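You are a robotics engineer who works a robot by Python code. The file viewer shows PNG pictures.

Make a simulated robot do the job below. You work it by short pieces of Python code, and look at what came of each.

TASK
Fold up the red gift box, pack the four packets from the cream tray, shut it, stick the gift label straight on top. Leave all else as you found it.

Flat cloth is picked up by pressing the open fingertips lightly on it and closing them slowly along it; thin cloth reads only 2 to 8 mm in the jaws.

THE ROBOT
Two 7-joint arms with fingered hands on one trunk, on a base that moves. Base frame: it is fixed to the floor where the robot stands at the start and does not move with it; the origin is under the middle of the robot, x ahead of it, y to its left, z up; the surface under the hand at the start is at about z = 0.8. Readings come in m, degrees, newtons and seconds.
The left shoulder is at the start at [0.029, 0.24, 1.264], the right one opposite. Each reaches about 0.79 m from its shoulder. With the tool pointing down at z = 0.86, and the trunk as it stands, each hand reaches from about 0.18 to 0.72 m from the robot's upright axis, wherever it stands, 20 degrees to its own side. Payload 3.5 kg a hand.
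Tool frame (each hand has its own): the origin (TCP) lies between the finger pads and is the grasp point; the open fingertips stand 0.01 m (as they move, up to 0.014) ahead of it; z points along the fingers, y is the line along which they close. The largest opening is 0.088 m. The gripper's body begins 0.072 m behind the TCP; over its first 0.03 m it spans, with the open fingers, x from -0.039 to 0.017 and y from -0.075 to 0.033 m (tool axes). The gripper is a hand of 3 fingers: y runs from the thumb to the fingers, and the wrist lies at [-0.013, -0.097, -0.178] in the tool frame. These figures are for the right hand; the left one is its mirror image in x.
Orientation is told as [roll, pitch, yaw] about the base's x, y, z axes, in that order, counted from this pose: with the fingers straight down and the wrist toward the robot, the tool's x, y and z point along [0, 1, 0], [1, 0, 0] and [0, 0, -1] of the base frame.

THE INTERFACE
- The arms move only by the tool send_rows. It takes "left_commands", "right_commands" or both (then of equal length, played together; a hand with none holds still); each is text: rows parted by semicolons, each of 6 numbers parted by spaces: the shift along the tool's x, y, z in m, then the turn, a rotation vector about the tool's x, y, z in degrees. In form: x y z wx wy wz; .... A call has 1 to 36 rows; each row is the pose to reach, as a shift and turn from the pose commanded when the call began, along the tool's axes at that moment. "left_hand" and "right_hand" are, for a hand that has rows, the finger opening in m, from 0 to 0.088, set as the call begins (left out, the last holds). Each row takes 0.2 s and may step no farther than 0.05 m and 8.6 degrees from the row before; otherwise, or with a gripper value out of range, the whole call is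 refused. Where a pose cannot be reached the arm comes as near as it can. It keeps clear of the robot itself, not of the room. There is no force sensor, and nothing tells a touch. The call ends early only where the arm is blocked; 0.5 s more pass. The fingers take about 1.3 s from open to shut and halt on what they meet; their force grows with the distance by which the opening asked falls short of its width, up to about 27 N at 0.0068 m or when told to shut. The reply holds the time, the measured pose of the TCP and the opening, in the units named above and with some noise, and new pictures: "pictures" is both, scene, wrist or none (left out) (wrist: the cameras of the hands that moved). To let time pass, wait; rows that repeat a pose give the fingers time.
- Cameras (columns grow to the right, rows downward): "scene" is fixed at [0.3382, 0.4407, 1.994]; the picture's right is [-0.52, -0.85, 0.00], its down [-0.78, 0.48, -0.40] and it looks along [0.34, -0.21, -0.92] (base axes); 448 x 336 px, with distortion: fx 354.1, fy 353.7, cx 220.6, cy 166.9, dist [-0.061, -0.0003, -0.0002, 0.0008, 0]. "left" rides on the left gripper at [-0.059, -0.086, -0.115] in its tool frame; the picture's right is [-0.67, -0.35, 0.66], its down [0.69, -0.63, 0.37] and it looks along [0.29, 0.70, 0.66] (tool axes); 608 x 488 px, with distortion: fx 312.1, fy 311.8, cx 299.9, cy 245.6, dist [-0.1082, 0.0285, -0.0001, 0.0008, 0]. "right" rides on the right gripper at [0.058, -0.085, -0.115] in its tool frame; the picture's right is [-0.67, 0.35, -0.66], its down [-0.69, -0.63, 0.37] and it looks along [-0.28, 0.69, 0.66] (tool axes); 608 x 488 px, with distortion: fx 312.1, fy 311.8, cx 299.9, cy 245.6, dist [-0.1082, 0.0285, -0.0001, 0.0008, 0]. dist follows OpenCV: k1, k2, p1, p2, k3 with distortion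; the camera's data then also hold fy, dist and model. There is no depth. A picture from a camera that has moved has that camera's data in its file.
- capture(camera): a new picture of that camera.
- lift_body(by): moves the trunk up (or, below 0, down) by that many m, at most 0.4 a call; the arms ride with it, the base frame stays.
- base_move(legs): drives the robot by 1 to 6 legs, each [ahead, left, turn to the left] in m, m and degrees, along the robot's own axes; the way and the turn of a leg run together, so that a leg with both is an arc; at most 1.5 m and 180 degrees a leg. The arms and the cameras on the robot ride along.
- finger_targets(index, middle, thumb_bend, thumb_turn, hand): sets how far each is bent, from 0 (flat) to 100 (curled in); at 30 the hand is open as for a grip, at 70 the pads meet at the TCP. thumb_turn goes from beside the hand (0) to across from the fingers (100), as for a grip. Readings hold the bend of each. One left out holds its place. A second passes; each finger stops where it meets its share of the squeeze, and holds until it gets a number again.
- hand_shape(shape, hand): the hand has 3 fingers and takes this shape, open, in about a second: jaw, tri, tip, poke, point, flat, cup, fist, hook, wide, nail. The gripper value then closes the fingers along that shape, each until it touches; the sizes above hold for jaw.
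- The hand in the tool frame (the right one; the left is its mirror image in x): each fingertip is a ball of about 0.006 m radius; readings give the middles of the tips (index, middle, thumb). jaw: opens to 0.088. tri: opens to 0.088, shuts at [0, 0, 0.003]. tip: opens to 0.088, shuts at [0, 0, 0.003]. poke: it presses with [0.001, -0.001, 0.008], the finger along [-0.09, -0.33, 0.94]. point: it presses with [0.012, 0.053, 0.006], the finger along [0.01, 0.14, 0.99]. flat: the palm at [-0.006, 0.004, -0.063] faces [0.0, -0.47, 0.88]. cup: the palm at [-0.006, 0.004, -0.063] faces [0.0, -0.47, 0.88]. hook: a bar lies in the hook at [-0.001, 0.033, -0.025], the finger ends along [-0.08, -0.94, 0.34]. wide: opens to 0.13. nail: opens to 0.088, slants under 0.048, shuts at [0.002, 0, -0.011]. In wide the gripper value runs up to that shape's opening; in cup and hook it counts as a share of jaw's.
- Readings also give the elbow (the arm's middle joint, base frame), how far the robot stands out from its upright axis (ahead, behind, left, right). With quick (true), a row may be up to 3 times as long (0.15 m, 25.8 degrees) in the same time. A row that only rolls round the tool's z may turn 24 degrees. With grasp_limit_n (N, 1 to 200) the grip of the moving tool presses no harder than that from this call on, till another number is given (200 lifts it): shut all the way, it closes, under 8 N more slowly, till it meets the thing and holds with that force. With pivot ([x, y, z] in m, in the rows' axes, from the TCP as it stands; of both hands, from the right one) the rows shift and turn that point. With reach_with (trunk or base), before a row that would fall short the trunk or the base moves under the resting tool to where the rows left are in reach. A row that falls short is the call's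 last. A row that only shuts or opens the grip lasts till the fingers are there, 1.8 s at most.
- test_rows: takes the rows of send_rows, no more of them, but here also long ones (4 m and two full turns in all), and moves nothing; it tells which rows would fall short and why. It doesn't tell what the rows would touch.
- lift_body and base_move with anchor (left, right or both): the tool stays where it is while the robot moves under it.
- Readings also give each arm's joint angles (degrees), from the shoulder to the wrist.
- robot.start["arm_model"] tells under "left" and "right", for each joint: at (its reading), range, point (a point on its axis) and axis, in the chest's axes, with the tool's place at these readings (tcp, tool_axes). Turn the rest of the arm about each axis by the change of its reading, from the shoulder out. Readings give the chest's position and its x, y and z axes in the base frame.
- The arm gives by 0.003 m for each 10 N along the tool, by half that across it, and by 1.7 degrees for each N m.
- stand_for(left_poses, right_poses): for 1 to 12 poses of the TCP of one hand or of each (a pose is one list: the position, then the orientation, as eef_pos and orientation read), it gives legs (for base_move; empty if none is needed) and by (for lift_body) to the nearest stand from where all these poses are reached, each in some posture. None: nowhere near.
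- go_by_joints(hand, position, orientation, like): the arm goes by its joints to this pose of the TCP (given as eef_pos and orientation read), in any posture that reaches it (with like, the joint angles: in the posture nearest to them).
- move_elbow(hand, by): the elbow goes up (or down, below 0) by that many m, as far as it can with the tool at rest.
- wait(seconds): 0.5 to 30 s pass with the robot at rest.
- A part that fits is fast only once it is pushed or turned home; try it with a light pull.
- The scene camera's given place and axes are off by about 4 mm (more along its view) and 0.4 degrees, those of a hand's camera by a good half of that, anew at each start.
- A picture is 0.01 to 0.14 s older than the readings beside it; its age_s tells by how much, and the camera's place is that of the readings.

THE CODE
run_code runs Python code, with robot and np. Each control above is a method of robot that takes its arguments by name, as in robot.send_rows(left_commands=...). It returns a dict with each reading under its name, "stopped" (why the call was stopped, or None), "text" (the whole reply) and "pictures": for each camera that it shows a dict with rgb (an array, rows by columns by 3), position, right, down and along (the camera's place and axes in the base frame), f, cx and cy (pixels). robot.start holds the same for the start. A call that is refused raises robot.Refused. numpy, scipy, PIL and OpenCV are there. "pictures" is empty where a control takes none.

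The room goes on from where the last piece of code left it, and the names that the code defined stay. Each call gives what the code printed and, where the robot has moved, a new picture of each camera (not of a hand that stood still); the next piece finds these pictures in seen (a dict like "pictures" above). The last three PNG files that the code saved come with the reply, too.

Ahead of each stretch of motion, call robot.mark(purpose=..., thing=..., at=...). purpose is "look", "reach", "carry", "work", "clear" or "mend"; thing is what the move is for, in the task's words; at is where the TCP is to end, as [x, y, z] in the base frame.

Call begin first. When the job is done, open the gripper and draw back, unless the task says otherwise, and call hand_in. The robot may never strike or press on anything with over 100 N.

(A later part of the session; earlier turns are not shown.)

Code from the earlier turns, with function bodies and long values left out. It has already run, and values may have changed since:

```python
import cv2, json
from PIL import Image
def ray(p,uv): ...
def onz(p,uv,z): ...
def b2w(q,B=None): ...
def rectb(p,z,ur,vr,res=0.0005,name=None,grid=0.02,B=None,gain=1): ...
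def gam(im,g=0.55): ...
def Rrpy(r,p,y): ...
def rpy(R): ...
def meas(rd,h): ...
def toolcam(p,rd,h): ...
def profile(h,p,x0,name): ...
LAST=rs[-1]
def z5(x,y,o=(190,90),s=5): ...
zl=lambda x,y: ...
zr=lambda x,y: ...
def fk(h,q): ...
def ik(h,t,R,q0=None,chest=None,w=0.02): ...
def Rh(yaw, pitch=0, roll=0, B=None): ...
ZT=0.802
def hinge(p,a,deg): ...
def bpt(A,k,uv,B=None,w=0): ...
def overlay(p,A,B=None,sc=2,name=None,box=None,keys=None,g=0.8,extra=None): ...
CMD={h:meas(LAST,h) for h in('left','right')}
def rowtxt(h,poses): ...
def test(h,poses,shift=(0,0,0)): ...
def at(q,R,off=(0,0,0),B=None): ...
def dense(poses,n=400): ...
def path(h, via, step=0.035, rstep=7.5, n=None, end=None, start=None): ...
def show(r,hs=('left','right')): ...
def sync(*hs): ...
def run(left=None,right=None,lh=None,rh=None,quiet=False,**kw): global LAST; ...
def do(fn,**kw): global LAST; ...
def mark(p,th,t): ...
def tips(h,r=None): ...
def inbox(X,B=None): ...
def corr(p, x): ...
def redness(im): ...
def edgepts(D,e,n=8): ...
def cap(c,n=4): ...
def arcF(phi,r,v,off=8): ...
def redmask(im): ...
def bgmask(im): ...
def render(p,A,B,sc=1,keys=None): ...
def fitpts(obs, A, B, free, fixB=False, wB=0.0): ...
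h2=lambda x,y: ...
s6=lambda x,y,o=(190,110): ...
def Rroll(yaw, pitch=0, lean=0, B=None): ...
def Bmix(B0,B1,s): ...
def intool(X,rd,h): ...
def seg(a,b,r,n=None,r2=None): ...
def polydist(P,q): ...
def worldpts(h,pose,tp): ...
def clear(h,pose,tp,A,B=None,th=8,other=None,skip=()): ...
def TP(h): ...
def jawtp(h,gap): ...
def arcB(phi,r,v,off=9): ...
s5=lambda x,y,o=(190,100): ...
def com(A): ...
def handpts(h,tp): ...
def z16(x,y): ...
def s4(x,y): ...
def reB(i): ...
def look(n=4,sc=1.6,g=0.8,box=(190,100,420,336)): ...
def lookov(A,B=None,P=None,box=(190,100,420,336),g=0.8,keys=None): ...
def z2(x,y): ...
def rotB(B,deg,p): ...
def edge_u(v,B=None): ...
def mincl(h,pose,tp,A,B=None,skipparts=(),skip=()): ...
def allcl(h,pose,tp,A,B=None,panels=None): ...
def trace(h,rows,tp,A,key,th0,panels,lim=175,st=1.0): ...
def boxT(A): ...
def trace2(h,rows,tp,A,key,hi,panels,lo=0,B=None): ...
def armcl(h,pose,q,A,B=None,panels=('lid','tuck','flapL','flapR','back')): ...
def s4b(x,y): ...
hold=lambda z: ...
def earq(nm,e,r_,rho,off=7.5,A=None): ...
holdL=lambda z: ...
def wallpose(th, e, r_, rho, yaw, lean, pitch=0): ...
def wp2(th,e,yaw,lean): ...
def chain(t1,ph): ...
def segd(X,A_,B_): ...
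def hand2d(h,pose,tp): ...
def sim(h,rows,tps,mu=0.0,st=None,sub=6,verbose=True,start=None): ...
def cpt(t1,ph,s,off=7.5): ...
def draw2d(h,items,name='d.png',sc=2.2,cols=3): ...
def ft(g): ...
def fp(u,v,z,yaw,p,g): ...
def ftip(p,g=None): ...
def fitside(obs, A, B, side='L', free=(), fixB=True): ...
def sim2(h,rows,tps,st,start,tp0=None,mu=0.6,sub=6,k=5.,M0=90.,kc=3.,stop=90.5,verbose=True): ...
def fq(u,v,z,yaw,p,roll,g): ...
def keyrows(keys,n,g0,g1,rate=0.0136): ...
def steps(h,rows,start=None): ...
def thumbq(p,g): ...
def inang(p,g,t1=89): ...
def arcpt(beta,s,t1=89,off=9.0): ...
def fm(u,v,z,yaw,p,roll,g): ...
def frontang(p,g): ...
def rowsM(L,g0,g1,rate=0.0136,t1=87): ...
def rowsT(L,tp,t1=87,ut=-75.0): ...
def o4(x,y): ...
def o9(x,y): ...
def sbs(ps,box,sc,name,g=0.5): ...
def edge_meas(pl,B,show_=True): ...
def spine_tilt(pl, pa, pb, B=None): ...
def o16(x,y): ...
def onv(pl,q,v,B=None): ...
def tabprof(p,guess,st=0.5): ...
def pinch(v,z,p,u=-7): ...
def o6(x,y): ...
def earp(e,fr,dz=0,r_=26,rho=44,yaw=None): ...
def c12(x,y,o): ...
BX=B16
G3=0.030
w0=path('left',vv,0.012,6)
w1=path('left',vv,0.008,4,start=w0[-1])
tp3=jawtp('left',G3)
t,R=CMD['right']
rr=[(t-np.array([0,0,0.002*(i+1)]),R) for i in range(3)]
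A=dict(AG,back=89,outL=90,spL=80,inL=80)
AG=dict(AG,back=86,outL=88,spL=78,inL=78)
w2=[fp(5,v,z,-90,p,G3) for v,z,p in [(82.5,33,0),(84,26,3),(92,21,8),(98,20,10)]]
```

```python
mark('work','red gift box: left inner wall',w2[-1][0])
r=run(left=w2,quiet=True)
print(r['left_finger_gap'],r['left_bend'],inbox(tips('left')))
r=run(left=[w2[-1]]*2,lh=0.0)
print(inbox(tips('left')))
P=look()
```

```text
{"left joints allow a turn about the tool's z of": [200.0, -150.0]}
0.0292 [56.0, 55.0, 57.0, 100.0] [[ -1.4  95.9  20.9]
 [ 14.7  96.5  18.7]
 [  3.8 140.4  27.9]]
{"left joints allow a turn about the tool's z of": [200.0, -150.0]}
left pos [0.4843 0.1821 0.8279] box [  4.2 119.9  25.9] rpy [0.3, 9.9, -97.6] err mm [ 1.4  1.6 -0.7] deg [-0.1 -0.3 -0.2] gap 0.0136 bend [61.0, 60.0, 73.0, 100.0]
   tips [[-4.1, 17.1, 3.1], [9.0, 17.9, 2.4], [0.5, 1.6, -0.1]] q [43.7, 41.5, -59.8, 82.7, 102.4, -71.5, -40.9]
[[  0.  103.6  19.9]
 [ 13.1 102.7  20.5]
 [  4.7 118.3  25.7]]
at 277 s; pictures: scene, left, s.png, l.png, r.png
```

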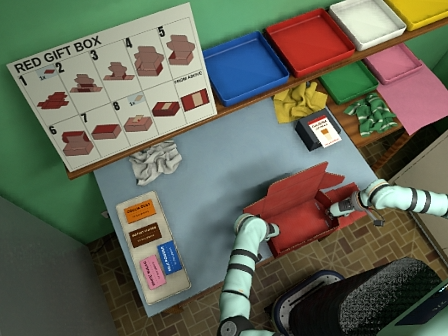

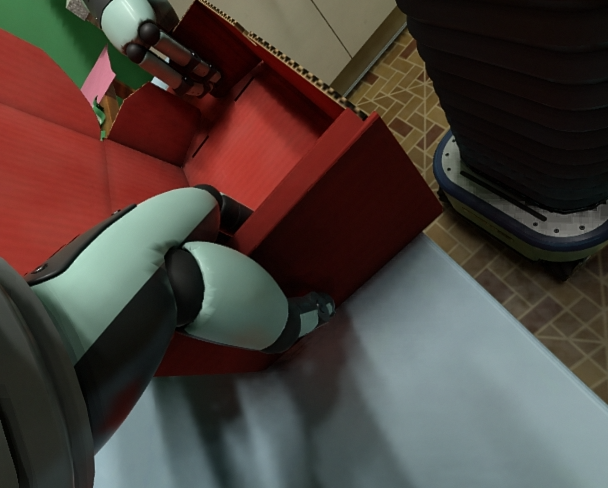

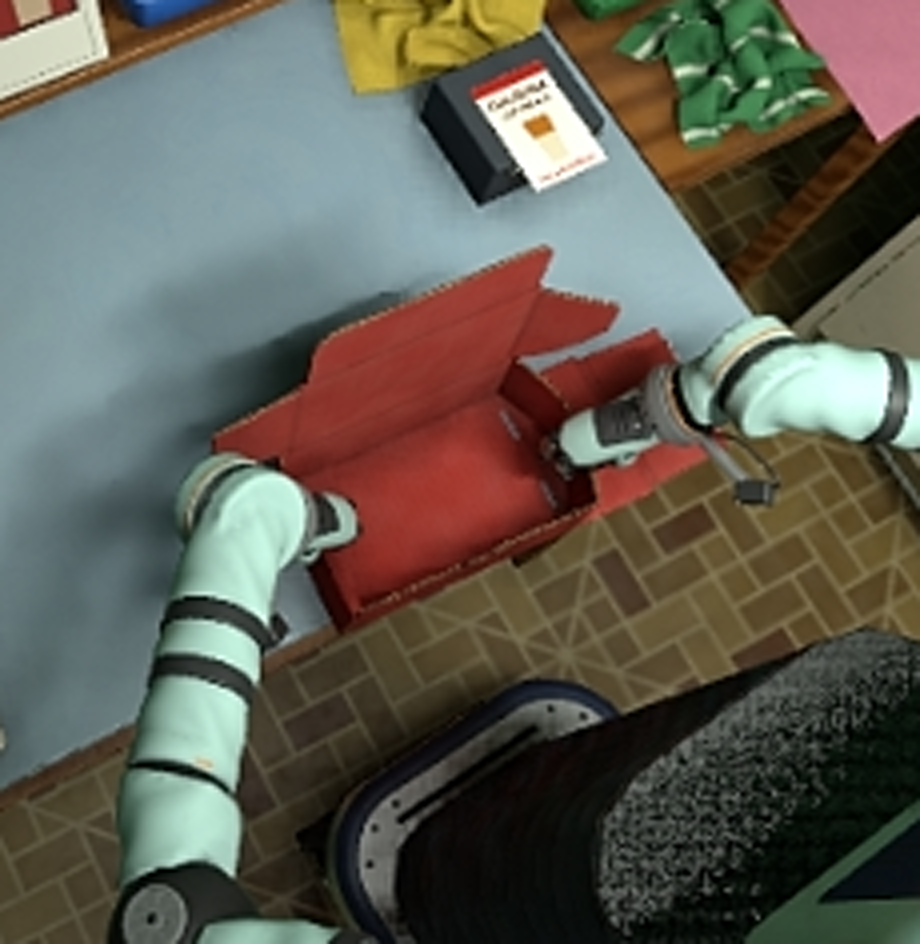

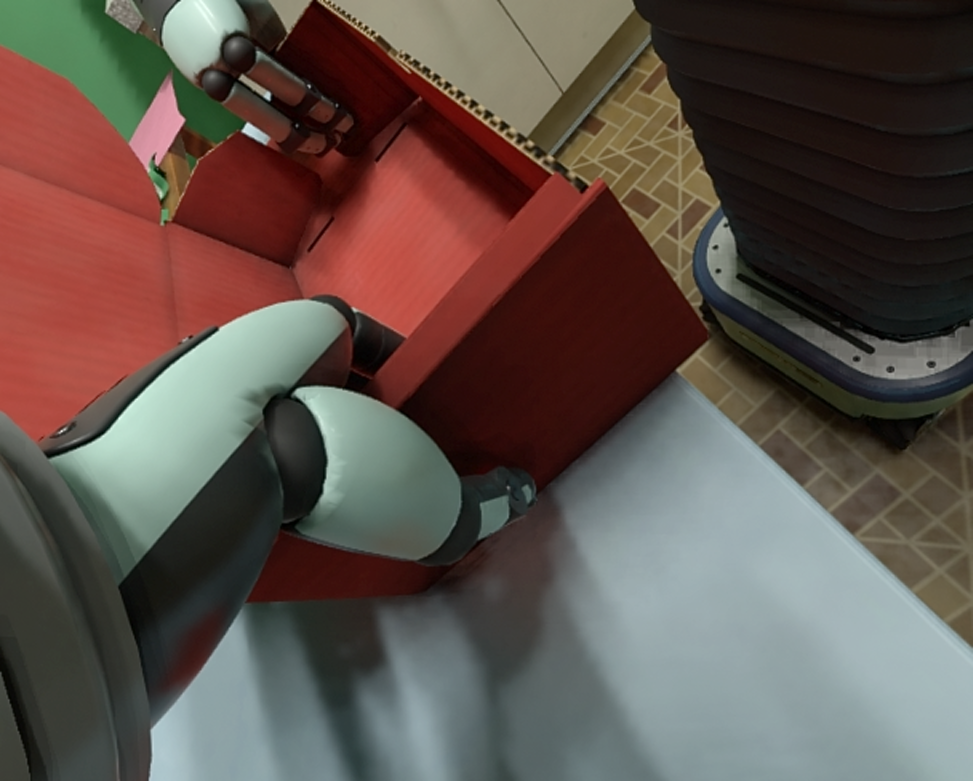

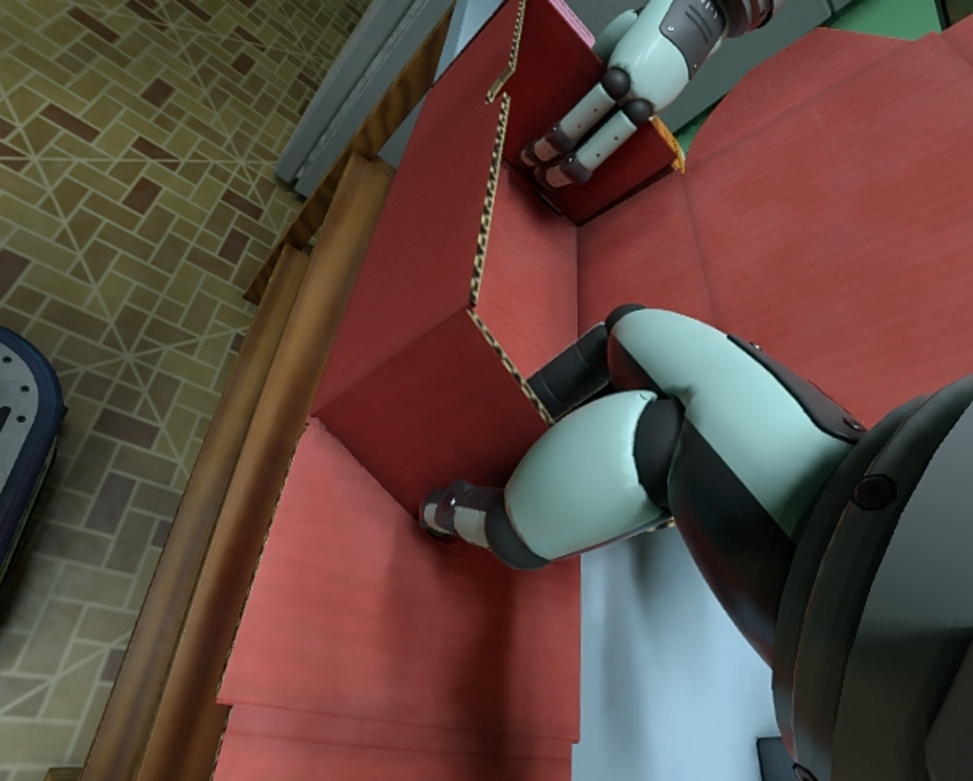

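```python
P={c:cap(c,8) for c in('scene','left','right')}
def crop(p,box,sc,name,g=0.6):
    im=gam(p['rgb'],g)[box[1]:box[3],box[0]:box[2]]
    Image.fromarray(cv2.resize(im,None,fx=sc,fy=sc,interpolation=cv2.INTER_CUBIC)).save(name)
crop(P['right'],(300,60,440,160),8,'a.png',0.5)
crop(P['left'],(280,70,420,190),8,'b.png',0.6)
```

```text
at 277 s; pictures: a.png, b.png
```

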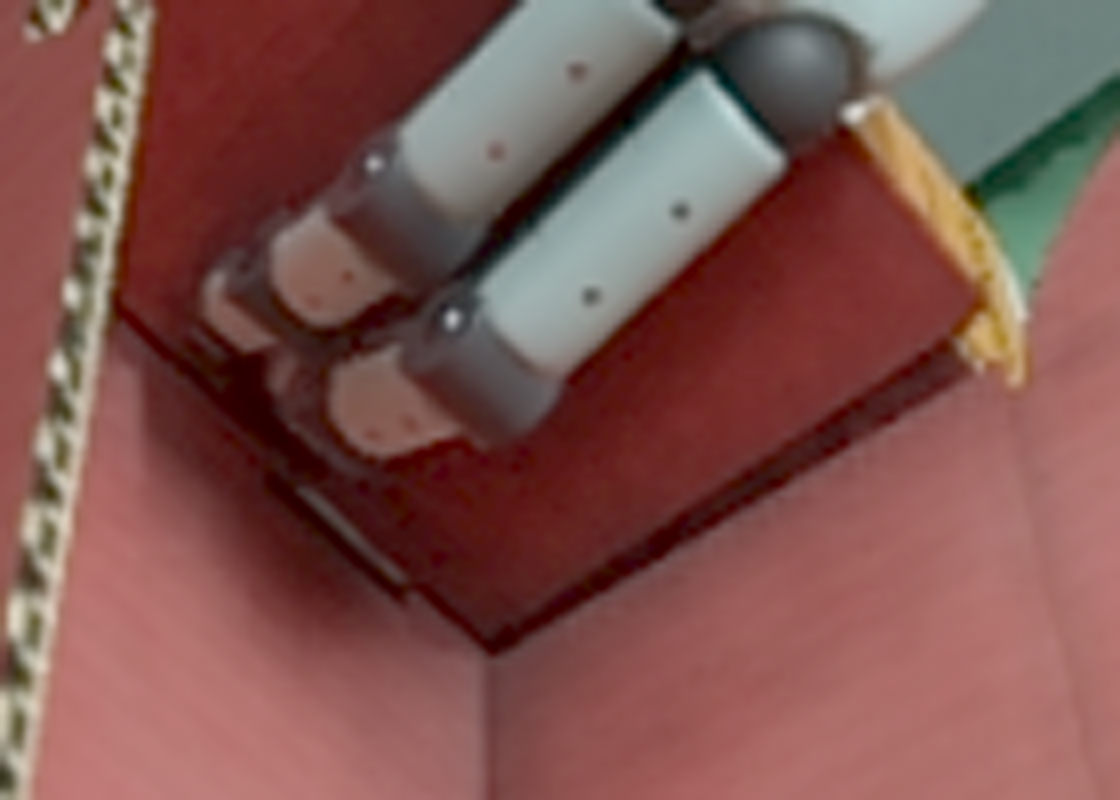

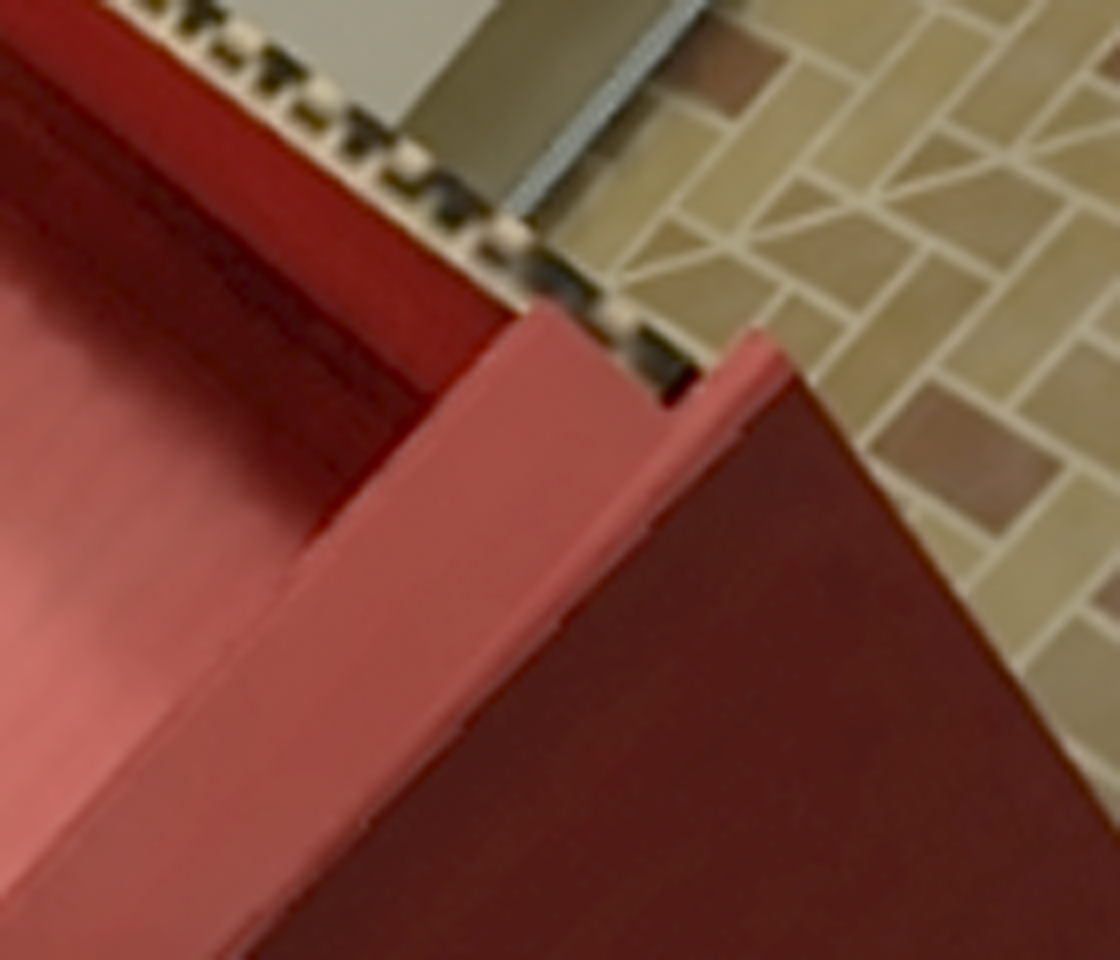

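```python
def planeof(p,a,b):
    n=np.cross(ray(p,a)[0],ray(p,b)[0]);n/=np.linalg.norm(n);return n,n@p['position']
def line2(pl1,pl2,us):
    out=[]
    for u in us:
        o=b2w([u/1000,0,ZT]);e=b2w([u/1000+1,0,ZT])-o
        X=np.linalg.solve(np.array([pl1[0],pl2[0],e]),[pl1[1],pl2[1],e@o]);out.append(inbox(X))
    return np.array(out)
cL=lambda x,y:((x+0.5)/8-0.5+280,(y+0.5)/8-0.5+70)
cR=lambda x,y:((x+0.5)/8-0.5+300,(y+0.5)/8-0.5+60)
print(line2(planeof(P['left'],cL(535,297),cL(0,893)),planeof(P['right'],cR(848,125),cR(985,290)),[-60,-40,0,40,60]))
print(line2(planeof(P['left'],cL(800,378),cL(245,958)),planeof(P['right'],cR(848,125),cR(985,290)),[-60,-40,0,40,60]))
print(inbox(P['left']['position']),inbox(P['right']['position']))
for px in [(535,297),(668,408),(757,327),(800,378)]:
    print([inbox(onz(P['left'],cL(*px),ZT+z/1000)) for z in(79,82,85)])
WL=worldpts('left',meas(LAST,'left'),np.array(LAST['left_fingertips'])*1000)
tps=jawtp('right',0)
for u in(-48,-44,-40,-36):
  for yaw,p in((90,-20),(90,-10),(80,-15),(70,-15)):
    q=at((u,107.5,90),Rh(yaw,p))
    print(u,yaw,p,clear('right',q,tps,AG,th=14,other=WL,skip=('inL','outL','spL','efL')))
```

```text
[[-60.  106.1  82.6]
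 [-40.  106.   82.7]
 [  0.  105.8  83.1]
 [ 40.  105.6  83.4]
 [ 60.  105.6  83.5]]
[[-60.  116.5  80.5]
 [-40.  116.2  80.7]
 [ -0.  115.6  81.1]
 [ 40.  114.9  81.5]
 [ 60.  114.6  81.7]]
[-52.  179.5 149.7] [-109.7 -186.9  141.8]
[array([[-63.9, 102.2,  79. ]]), array([[-63.4, 105.5,  82. ]]), array([[-62.9, 108.8,  85. ]])]
[array([[-63.6, 111.6,  79. ]]), array([[-63.1, 114.4,  82. ]]), array([[-62.6, 117.3,  85. ]])]
[array([[-67.7, 112.1,  79. ]]), array([[-67.1, 114.9,  82. ]]), array([[-66.4, 117.8,  85. ]])]
[array([[-67.2, 115.3,  79. ]]), array([[-66.5, 118. ,  82. ]]), array([[-65.9, 120.8,  85. ]])]
-48 90 -20 [(10, 'index', 'front', (-157, 114, 12)), (12, 'thumb', 'front', (-154, 102, 17)), (15, 'middle', 'other thumb'), (16, 'middle', 'other wrist'), (16, 'palm', 'other wrist')]
-48 90 -10 [(9, 'index', 'front', (-156, 114, 12)), (10, 'middle', 'other wrist'), (10, 'palm', 'other wrist'), (13, 'thumb', 'front', (-155, 101, 17)), (15, 'middle', 'other thumb')]
-48 80 -15 [(11, 'index', 'front', (-157, 115, 13)), (11, 'thumb', 'front', (-154, 101, 16)), (12, 'middle', 'other thumb'), (13, 'middle', 'other wrist'), (13, 'palm', 'other wrist'), (16, 'middle', 'other palm')]
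-48 70 -15 [(9, 'middle', 'other thumb'), (10, 'thumb', 'front', (-154, 102, 15)), (12, 'index', 'front', (-157, 115, 15)), (12, 'middle', 'other palm'), (13, 'middle', 'other wrist'), (14, 'palm', 'other wrist')]
-44 90 -20 [(11, 'middle', 'other thumb'), (13, 'index', 'front', (-157, 114, 16)), (13, 'middle', 'other wrist'), (13, 'palm', 'other wrist'), (17, 'middle', 'other palm'), (19, 'thumb', 'other palm')]
-44 90 -10 [(6, 'palm', 'other wrist'), (7, 'middle', 'other wrist'), (11, 'middle', 'other thumb'), (13, 'index', 'front', (-156, 114, 16)), (17, 'middle', 'other palm'), (20, 'thumb', 'other palm')]
-44 80 -15 [(8, 'middle', 'other thumb'), (10, 'middle', 'other wrist'), (10, 'palm', 'other wrist'), (13, 'middle', 'other palm')]
-44 70 -15 [(5, 'middle', 'other thumb'), (8, 'middle', 'other palm'), (11, 'middle', 'other wrist'), (11, 'palm', 'other wrist')]
-40 90 -20 [(8, 'middle', 'other thumb'), (10, 'palm', 'other wrist'), (11, 'middle', 'other wrist'), (13, 'middle', 'other palm'), (15, 'thumb', 'other palm'), (18, 'thumb', 'other index')]
-40 90 -10 [(2, 'palm', 'other wrist'), (4, 'middle', 'other wrist'), (7, 'middle', 'other thumb'), (13, 'middle', 'other palm'), (16, 'thumb', 'other palm'), (19, 'thumb', 'other index')]
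-40 80 -15 [(4, 'middle', 'other thumb'), (7, 'middle', 'other wrist'), (7, 'palm', 'other wrist'), (9, 'middle', 'other palm'), (19, 'thumb', 'other palm')]
-40 70 -15 [(2, 'middle', 'other thumb'), (5, 'middle', 'other palm'), (8, 'middle', 'other wrist'), (9, 'palm', 'other wrist'), (19, 'index', 'other thumb'), (19, 'middle', 'other index')]
-36 90 -20 [(4, 'middle', 'other thumb'), (8, 'middle', 'other wrist'), (8, 'palm', 'other wrist'), (9, 'middle', 'other palm'), (12, 'thumb', 'other palm'), (14, 'thumb', 'other index'), (20, 'middle', 'other index')]
-36 90 -10 [(-1, 'palm', 'other wrist'), (2, 'middle', 'other wrist'), (3, 'middle', 'other thumb'), (9, 'middle', 'other palm'), (12, 'thumb', 'other palm'), (15, 'thumb', 'other index'), (19, 'index', 'other thumb'), (19, 'index', 'other wrist'), (20, 'middle', 'other index')]
-36 80 -15 [(0, 'middle', 'other thumb'), (4, 'middle', 'other wrist'), (4, 'palm', 'other wrist'), (5, 'middle', 'other palm'), (15, 'thumb', 'other palm'), (17, 'index', 'other thumb'), (18, 'middle', 'other index'), (18, 'thumb', 'other index'), (20, 'index', 'other wrist')]
-36 70 -15 [(-2, 'middle', 'other thumb'), (1, 'middle', 'other palm'), (5, 'middle', 'other wrist'), (6, 'palm', 'other wrist'), (15, 'index', 'other thumb'), (16, 'middle', 'other index'), (17, 'thumb', 'other palm'), (18, 'index', 'other wrist'), (19, 'index', 'other palm')]
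at 277 s; pictures: none, as the robot has not moved
```

```python
fR=np.array([-0.002,0.006,0.003])
def prs(u,v,z,yaw=90,p=-20): return at((u,v,z),Rh(yaw,p),fR)
t,R=CMD['right'];up_=lambda dz:(t+np.array([0,0,dz]),R)
a=[up_(0.007),up_(0.016)]
a+=path('right',[up_(0.055),at((-27,-112,98),Rh(75,-4))],start=a[-1],step=0.03)
b=path('right',[at((-36,-20,116),Rh(84,-14)),prs(-43,90,106),prs(-43,107.5,92)],start=a[-1],step=0.045,end=0.006)
c=[prs(-43,107.5,z) for z in(88,84,80,77)]
for q in a+b+c: print(inbox(q[0]),clear('right',q,jawtp('right',0.02 if any(q is x for x in a) else 0),AG,th=6,other=WL))
print(test('right',a+b+c))
```

```text
[ -26.3 -125.5   23.5] []
[ -26.3 -125.5   32.5] []
[ -26.3 -125.5   56.6] []
[ -26.4 -124.1   80.5] []
[ -27. -112.   98.] []
[-31.  -72.5 110. ] []
[-34.9 -31.3 115.7] []
[-38.9  10.4 115.3] []
[-42.4  47.4 112.4] []
[-44.3  72.  108.9] []
[-45.2  87.7 104.9] []
[-45.1  95.8  97.8] []
[-45.  100.8  92.8] [(2, 'index', 'spL', (-50, 203, -10)), (2, 'middle', 'spL', (-36, 203, -10)), (3, 'index', 'inL', (-50, 189, -7)), (3, 'middle', 'inL', (-36, 189, -7))]
[-45.  100.8  88.8] [(-1, 'index', 'inL', (-50, 192, -5)), (-1, 'index', 'spL', (-50, 202, -6)), (-1, 'middle', 'inL', (-36, 192, -5)), (-1, 'middle', 'spL', (-36, 202, -6)), (5, 'index', 'outL', (-50, 200, 8)), (5, 'middle', 'outL', (-36, 200, 8)), (6, 'thumb', 'inL', (-45, 201, -15))]
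[-45.  100.8  84.8] [(-5, 'index', 'inL', (-50, 196, -3)), (-5, 'index', 'spL', (-50, 201, -3)), (-5, 'middle', 'inL', (-36, 196, -3)), (-5, 'middle', 'spL', (-36, 201, -3)), (2, 'index', 'outL', (-50, 196, 8)), (2, 'middle', 'outL', (-36, 196, 8)), (4, 'index', 'efL', (-152, 125, 6)), (4, 'thumb', 'inL', (-45, 205, -13))]
[-45.  100.8  80.8] [(-8, 'index', 'inL', (-50, 200, -1)), (-8, 'middle', 'inL', (-36, 200, -1)), (-5, 'index', 'spL', (-50, 200, 1)), (-5, 'middle', 'spL', (-36, 199, -4)), (1, 'index', 'efL', (-148, 125, 6)), (1, 'index', 'outL', (-50, 192, 8)), (1, 'middle', 'outL', (-36, 197, 6)), (2, 'thumb', 'inL', (-45, 208, -11)), (4, 'middle', 'efL', (-148, 139, 8)), (12, 'middle', 'other thumb')]
[-45.  100.8  77.8] [(-7, 'index', 'inL', (-50, 197, -2)), (-7, 'index', 'spL', (-50, 199, -1)), (-7, 'middle', 'inL', (-36, 197, 0)), (-7, 'middle', 'spL', (-36, 198, -1)), (-1, 'middle', 'outL', (-36, 194, 6)), (0, 'index', 'efL', (-145, 125, 6)), (1, 'index', 'outL', (-50, 195, 7)), (1, 'thumb', 'inL', (-45, 211, -10)), (2, 'middle', 'efL', (-145, 139, 8)), (11, 'middle', 'other thumb')]
['every row is in reach']
at 277 s; pictures: scene
```

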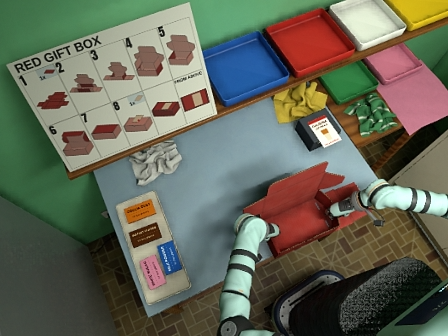

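```python
b=path('right',[at((-36,-20,116),Rh(84,-14)),prs(-43,96,110),prs(-43,107.5,97)],start=a[-1],step=0.045,end=0.006)
c=[prs(-43,107.5,z) for z in(91,87,83,80,77)]
mark('reach','red gift box: top of the left side wall',b[-1][0])
r=run(right=a,rh=0.02,quiet=True)
r=run(right=b,rh=0.0)
print(inbox(tips('right')))
P=look()
```

```text
{"right joints allow a turn about the tool's z of": [90.0, -250.0]}
{"right joints allow a turn about the tool's z of": [40.0, -160.0]}
right pos [0.4318 0.17   0.8979] box [-46.3 101.1  95.9] rpy [-0.4, -19.9, 82.8] err mm [-1.3  0.4 -1.9] deg [-0.1 -0.4  0.1] gap 0.0001 bend [72.0, 71.0, 70.0, 100.0]
   tips [[5.3, -0.6, 1.7], [-6.8, 2.8, 2.8], [-0.7, 2.2, 1.0]] q [34.8, 10.7, -51.1, 88.0, 72.1, -53.4, -17.5]
[[-51.6 101.1  94.1]
 [-39.5 104.7  94.3]
 [-45.6 103.5  95.7]]
at 282 s; pictures: scene, right, s.png, l.png, r.png
```

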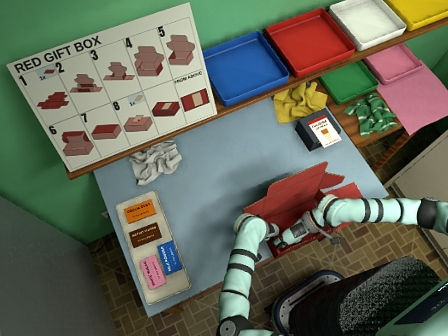

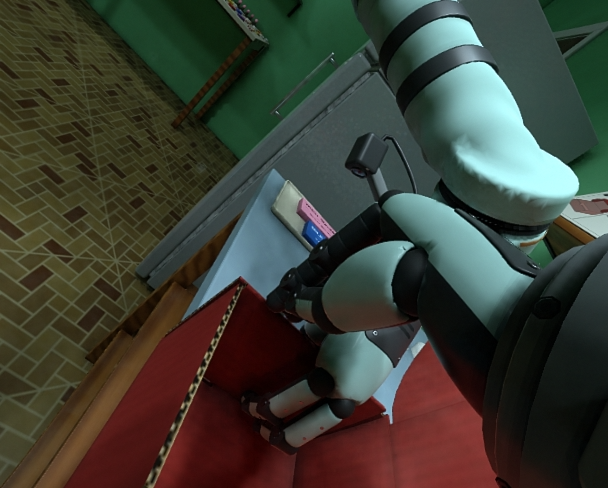

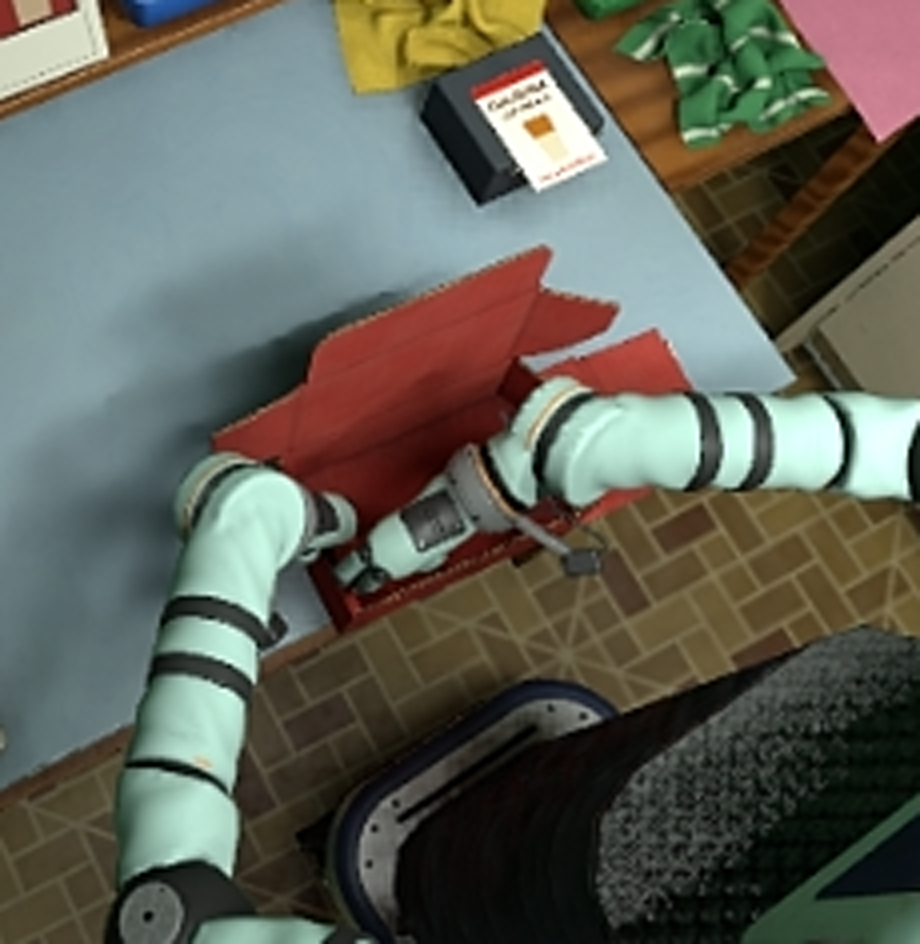

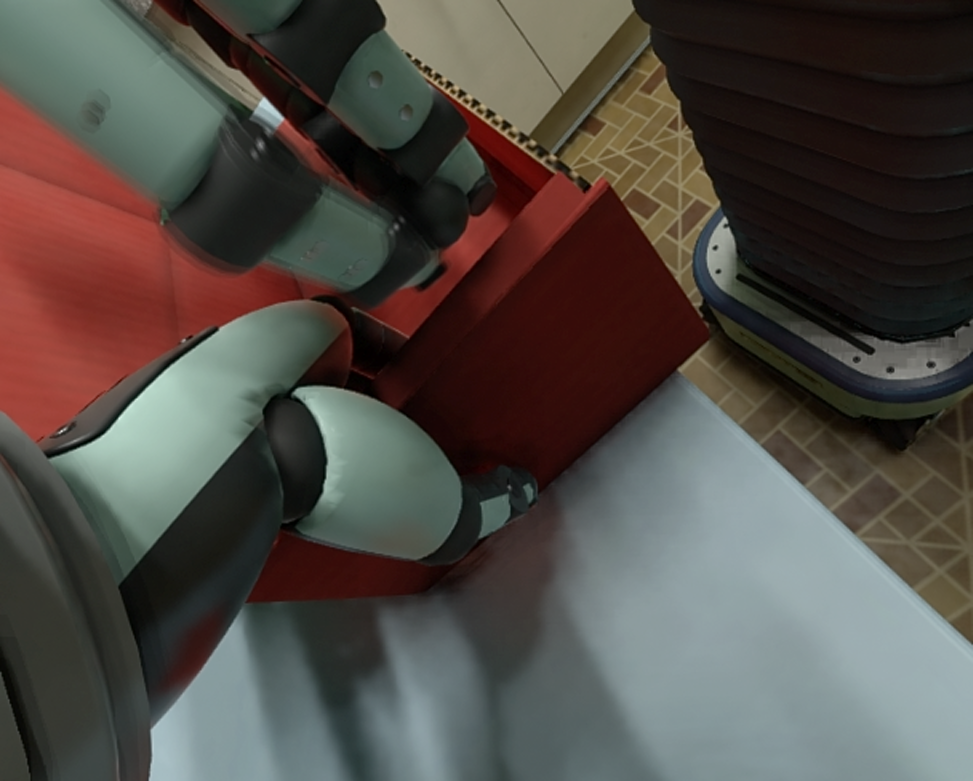

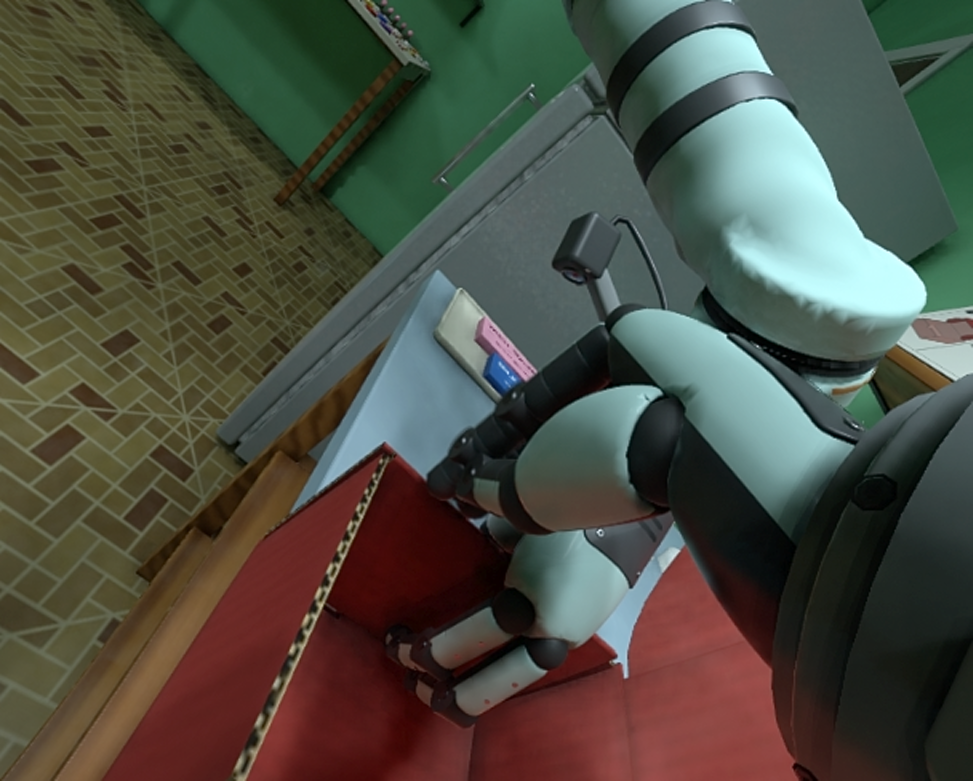

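```python
rc=robot.capture(camera='left')
print([k for k in rc])
print(rc['text'][:600])
P={c:cap(c,6) for c in('left','right')}
crop(P['left'],(200,50,420,260),5,'a.png',0.6)
crop(P['right'],(170,240,400,470),5,'b.png',0.5)
```

```text
['stopped', 'text', 'taken', 'pictures']
taken
at 285 s; pictures: a.png, b.png
```

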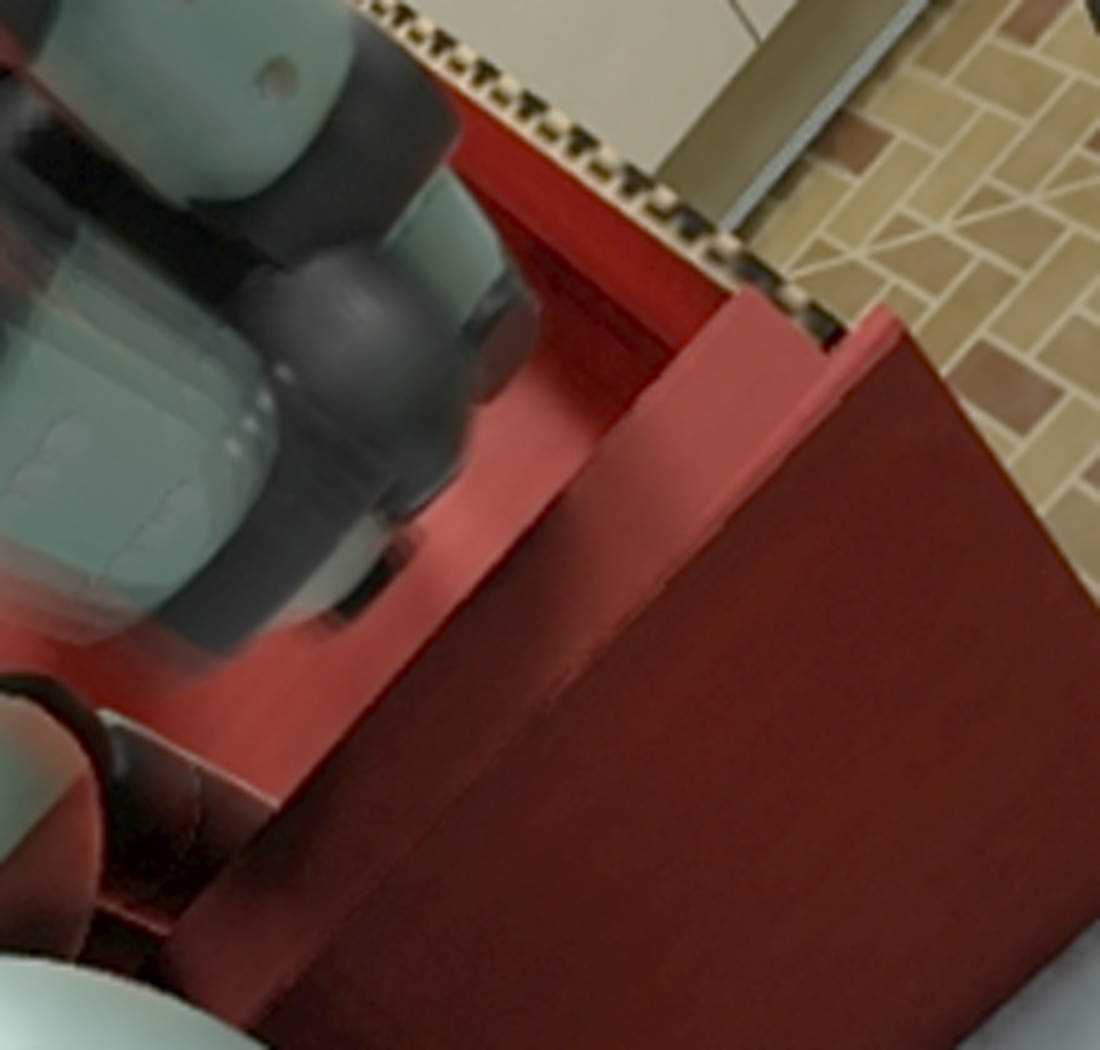

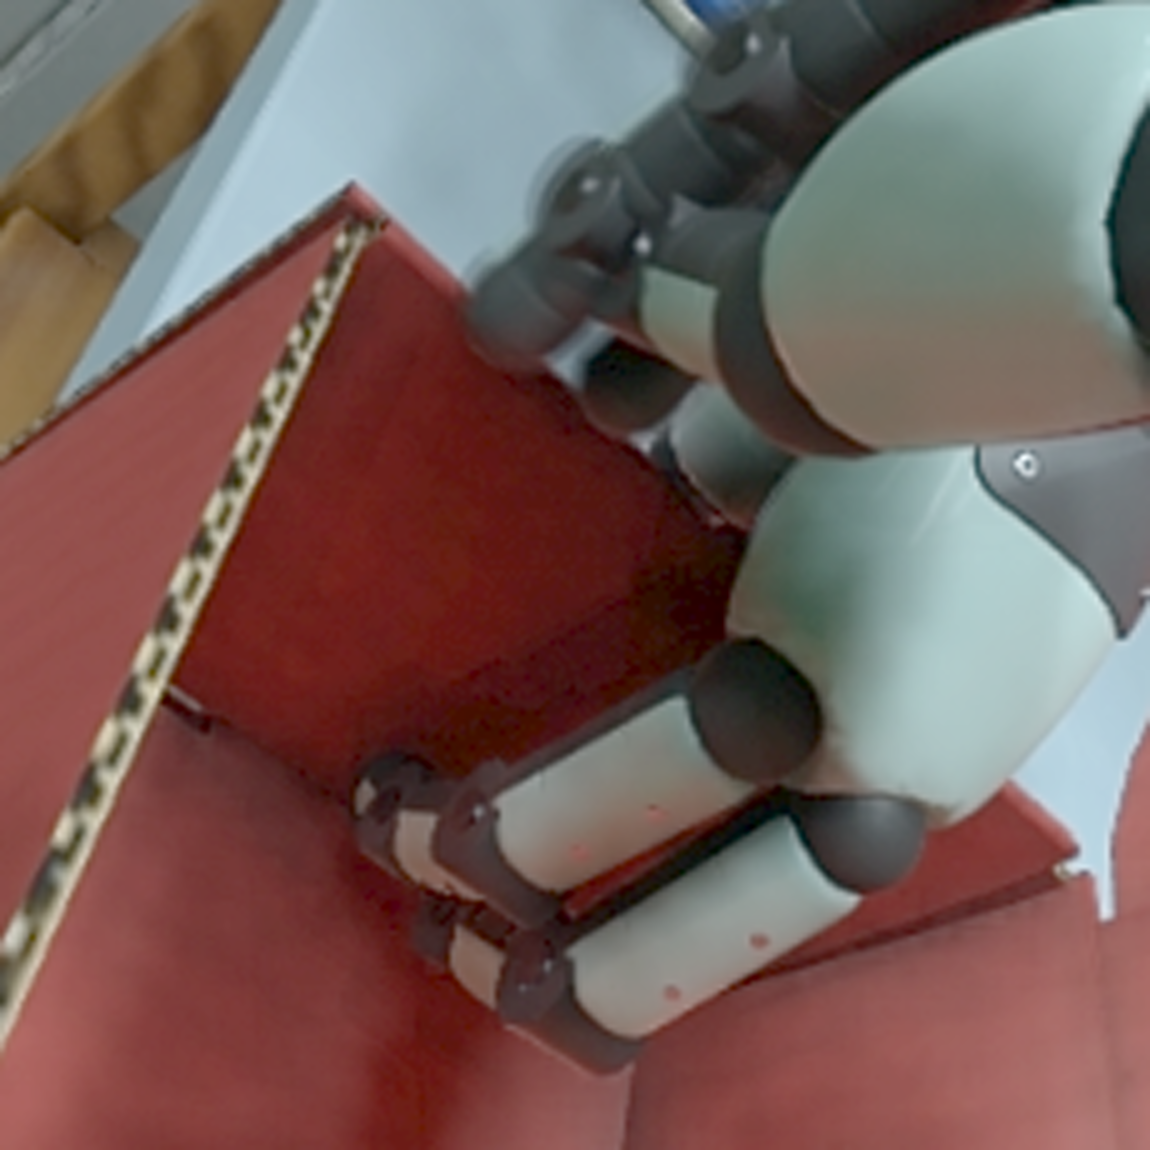

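```python
fR=np.array([-0.002,0.012,0.003])
c=[prs(-42,107.5,z) for z in(98,95,91,87,83,80,77)]
tL,RL=CMD['left']
l=[(tL-np.array([0,0,d/1000]),RL) for d in(0,0,0,1,2.5,4,5)]
mark('work','red gift box: press left side wall top down',c[-1][0])
r=run(right=c,left=l,rh=0.012)
print(inbox(tips('right')),inbox(tips('left')))
P={c_:cap(c_,6) for c_ in('left','right')}
crop(P['left'],(200,50,420,260),5,'a.png',0.6)
crop(P['right'],(170,240,400,470),5,'b.png',0.5)
```

```text
{"left joints allow a turn about the tool's z of": [140.0, -70.0], "right joints allow a turn about the tool's z of": [50.0, -120.0]}
left pos [0.4847 0.1818 0.8245] box [  4.6 119.7  22.5] rpy [0.3, 9.8, -97.6] err mm [1.8 1.3 0.9] deg [-0.2 -0.3 -0.2] gap 0.0136 bend [62.0, 61.0, 73.0, 100.0]
   tips [[-4.4, 16.2, 2.4], [9.2, 16.9, 1.4], [-1.9, -0.2, -0.3]] q [43.5, 41.2, -59.8, 82.2, 102.3, -71.3, -41.4]
right pos [0.433  0.164  0.8811] box [-44.4  95.3  79.1] rpy [-0.6, -20.1, 82.7] err mm [-0.3  0.2  3.4] deg [ 0.  -0.6 -0. ] gap 0.0063 bend [74.0, 72.0, 77.0, 100.0]
   tips [[3.8, -3.2, -2.0], [-9.2, 4.4, -1.0], [-0.9, 6.9, -4.4]] q [36.0, 12.7, -54.6, 85.5, 74.0, -47.6, -21.0]
[[-48.2  91.6  79.8]
 [-35.2  99.1  81.6]
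 [-43.5 100.3  85.6]] [[  0.2 104.1  17.4]
 [ 13.8 103.2  18.3]
 [  2.7 119.8  22.8]]
at 287 s; pictures: scene, right, a.png, b.png
```

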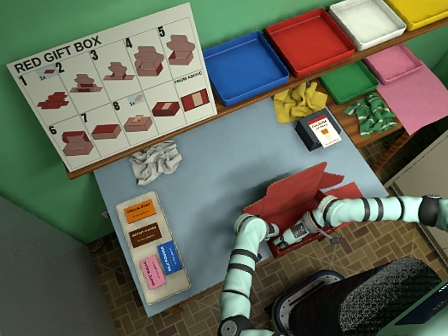

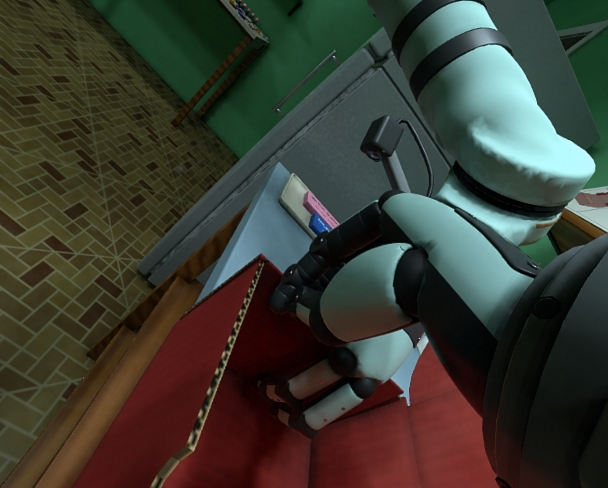

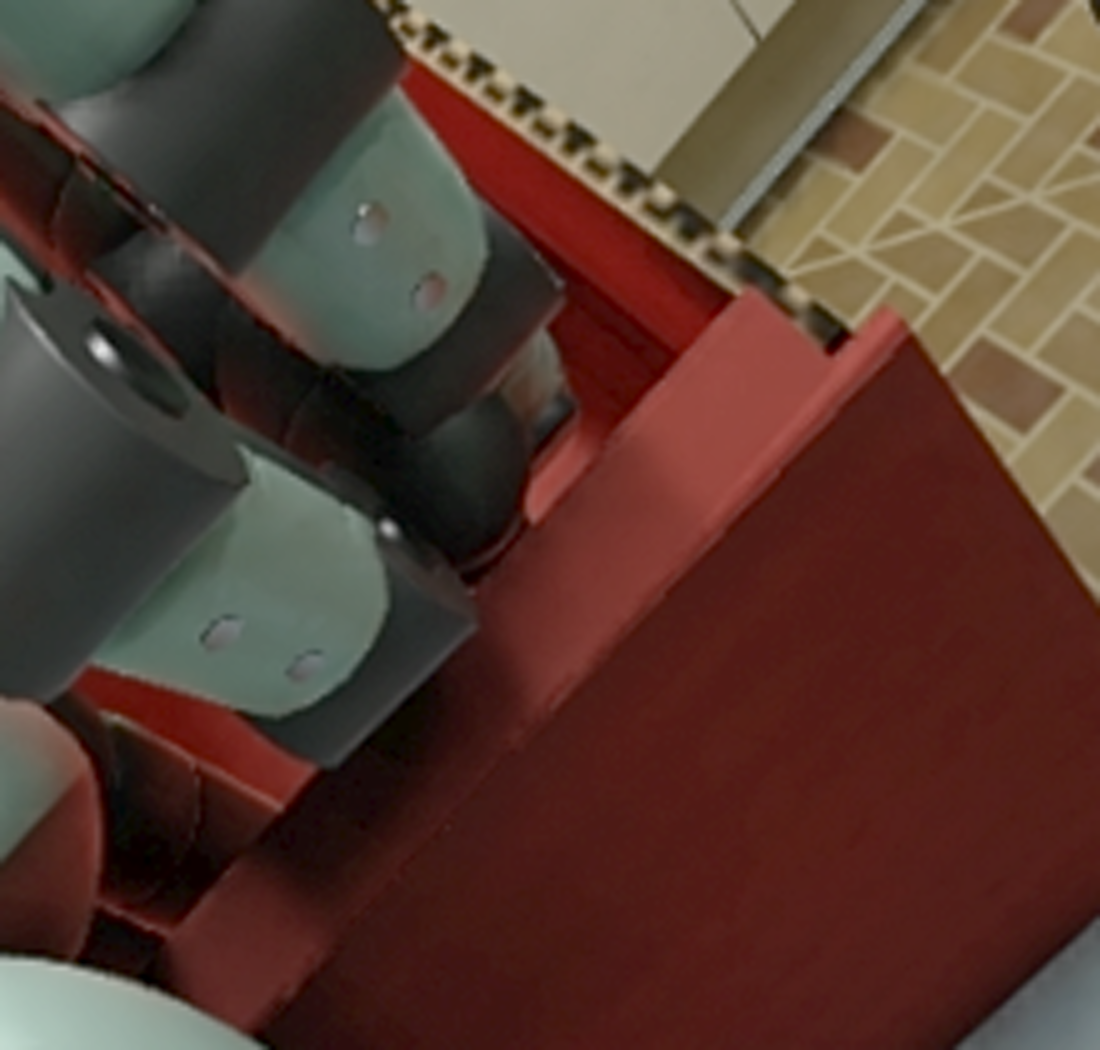

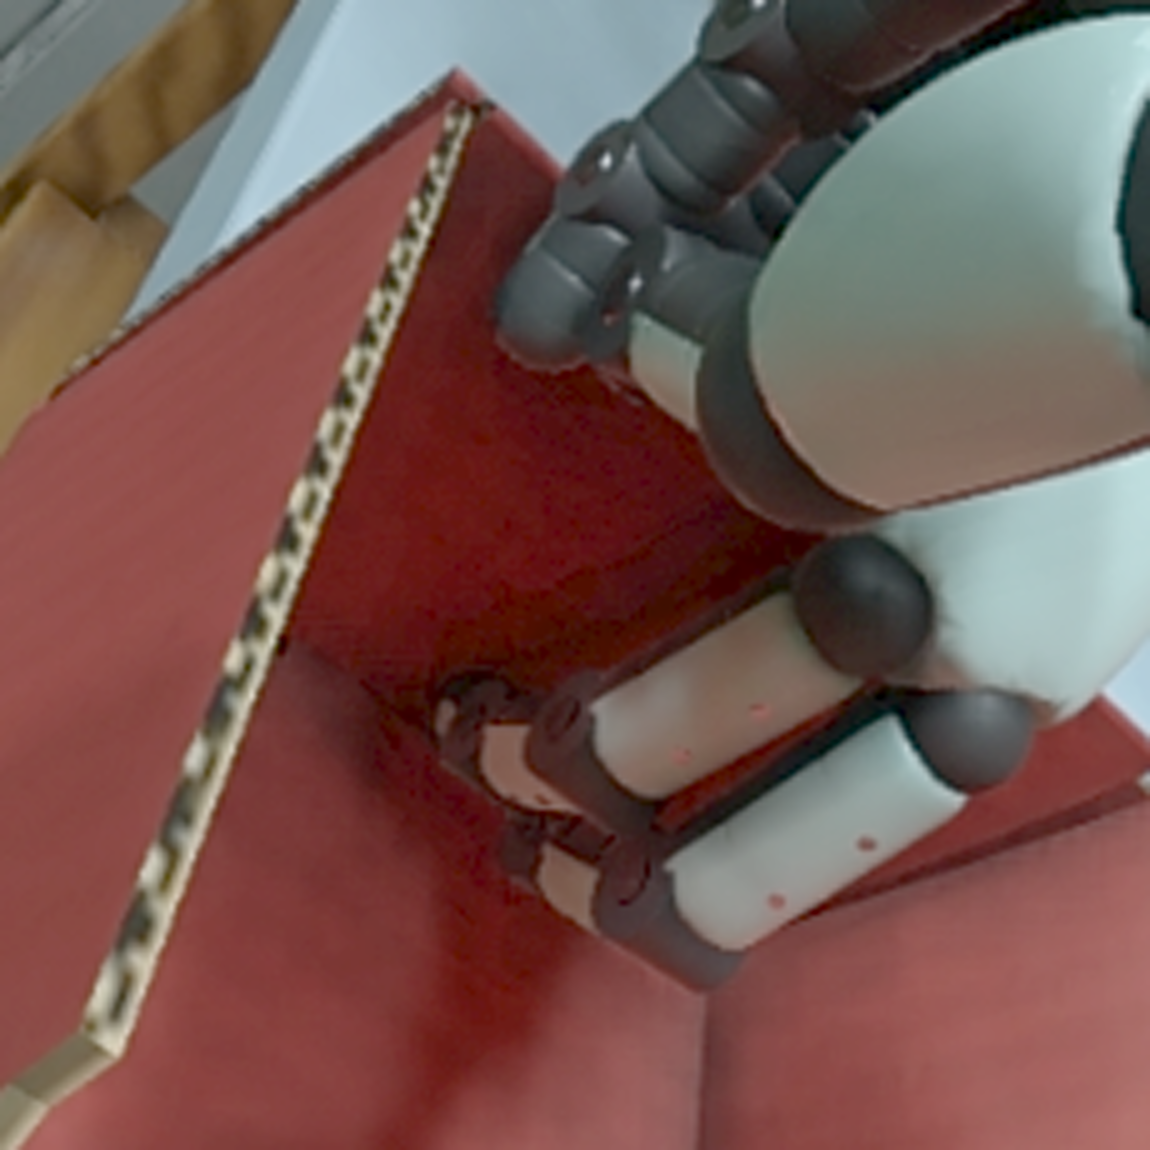

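```python
fR=np.array([-0.002,0.018,0.003])
c=[prs(-42,105,93),prs(-42,107,97)]
mark('mend','red gift box: press left side wall top down',c[-1][0])
r=run(right=c,rh=0.024)
print(inbox(tips('right')))
P={c_:cap(c_,6) for c_ in('left','right')}
crop(P['left'],(200,50,420,260),5,'a.png',0.6)
crop(P['right'],(170,240,400,470),5,'b.png',0.5)
```

```text
{"right joints allow a turn about the tool's z of": [50.0, -170.0]}
right pos [0.4322 0.1575 0.8943] box [-44.3  88.8  92.3] rpy [-0.5, -19.9, 82.6] err mm [-0.3 -0.2 -1.4] deg [-0.2 -0.5 -0.1] gap 0.022 bend [59.0, 59.0, 60.0, 100.0]
   tips [[4.7, 17.1, 4.2], [-9.2, 18.5, 3.2], [0.0, -18.8, 1.8]] q [36.5, 14.5, -54.1, 89.2, 73.8, -49.8, -17.2]
[[-49.  106.3  94.1]
 [-35.1 107.2  95.7]
 [-44.3  71.7  84.2]]
at 288 s; pictures: scene, right, a.png, b.png
```

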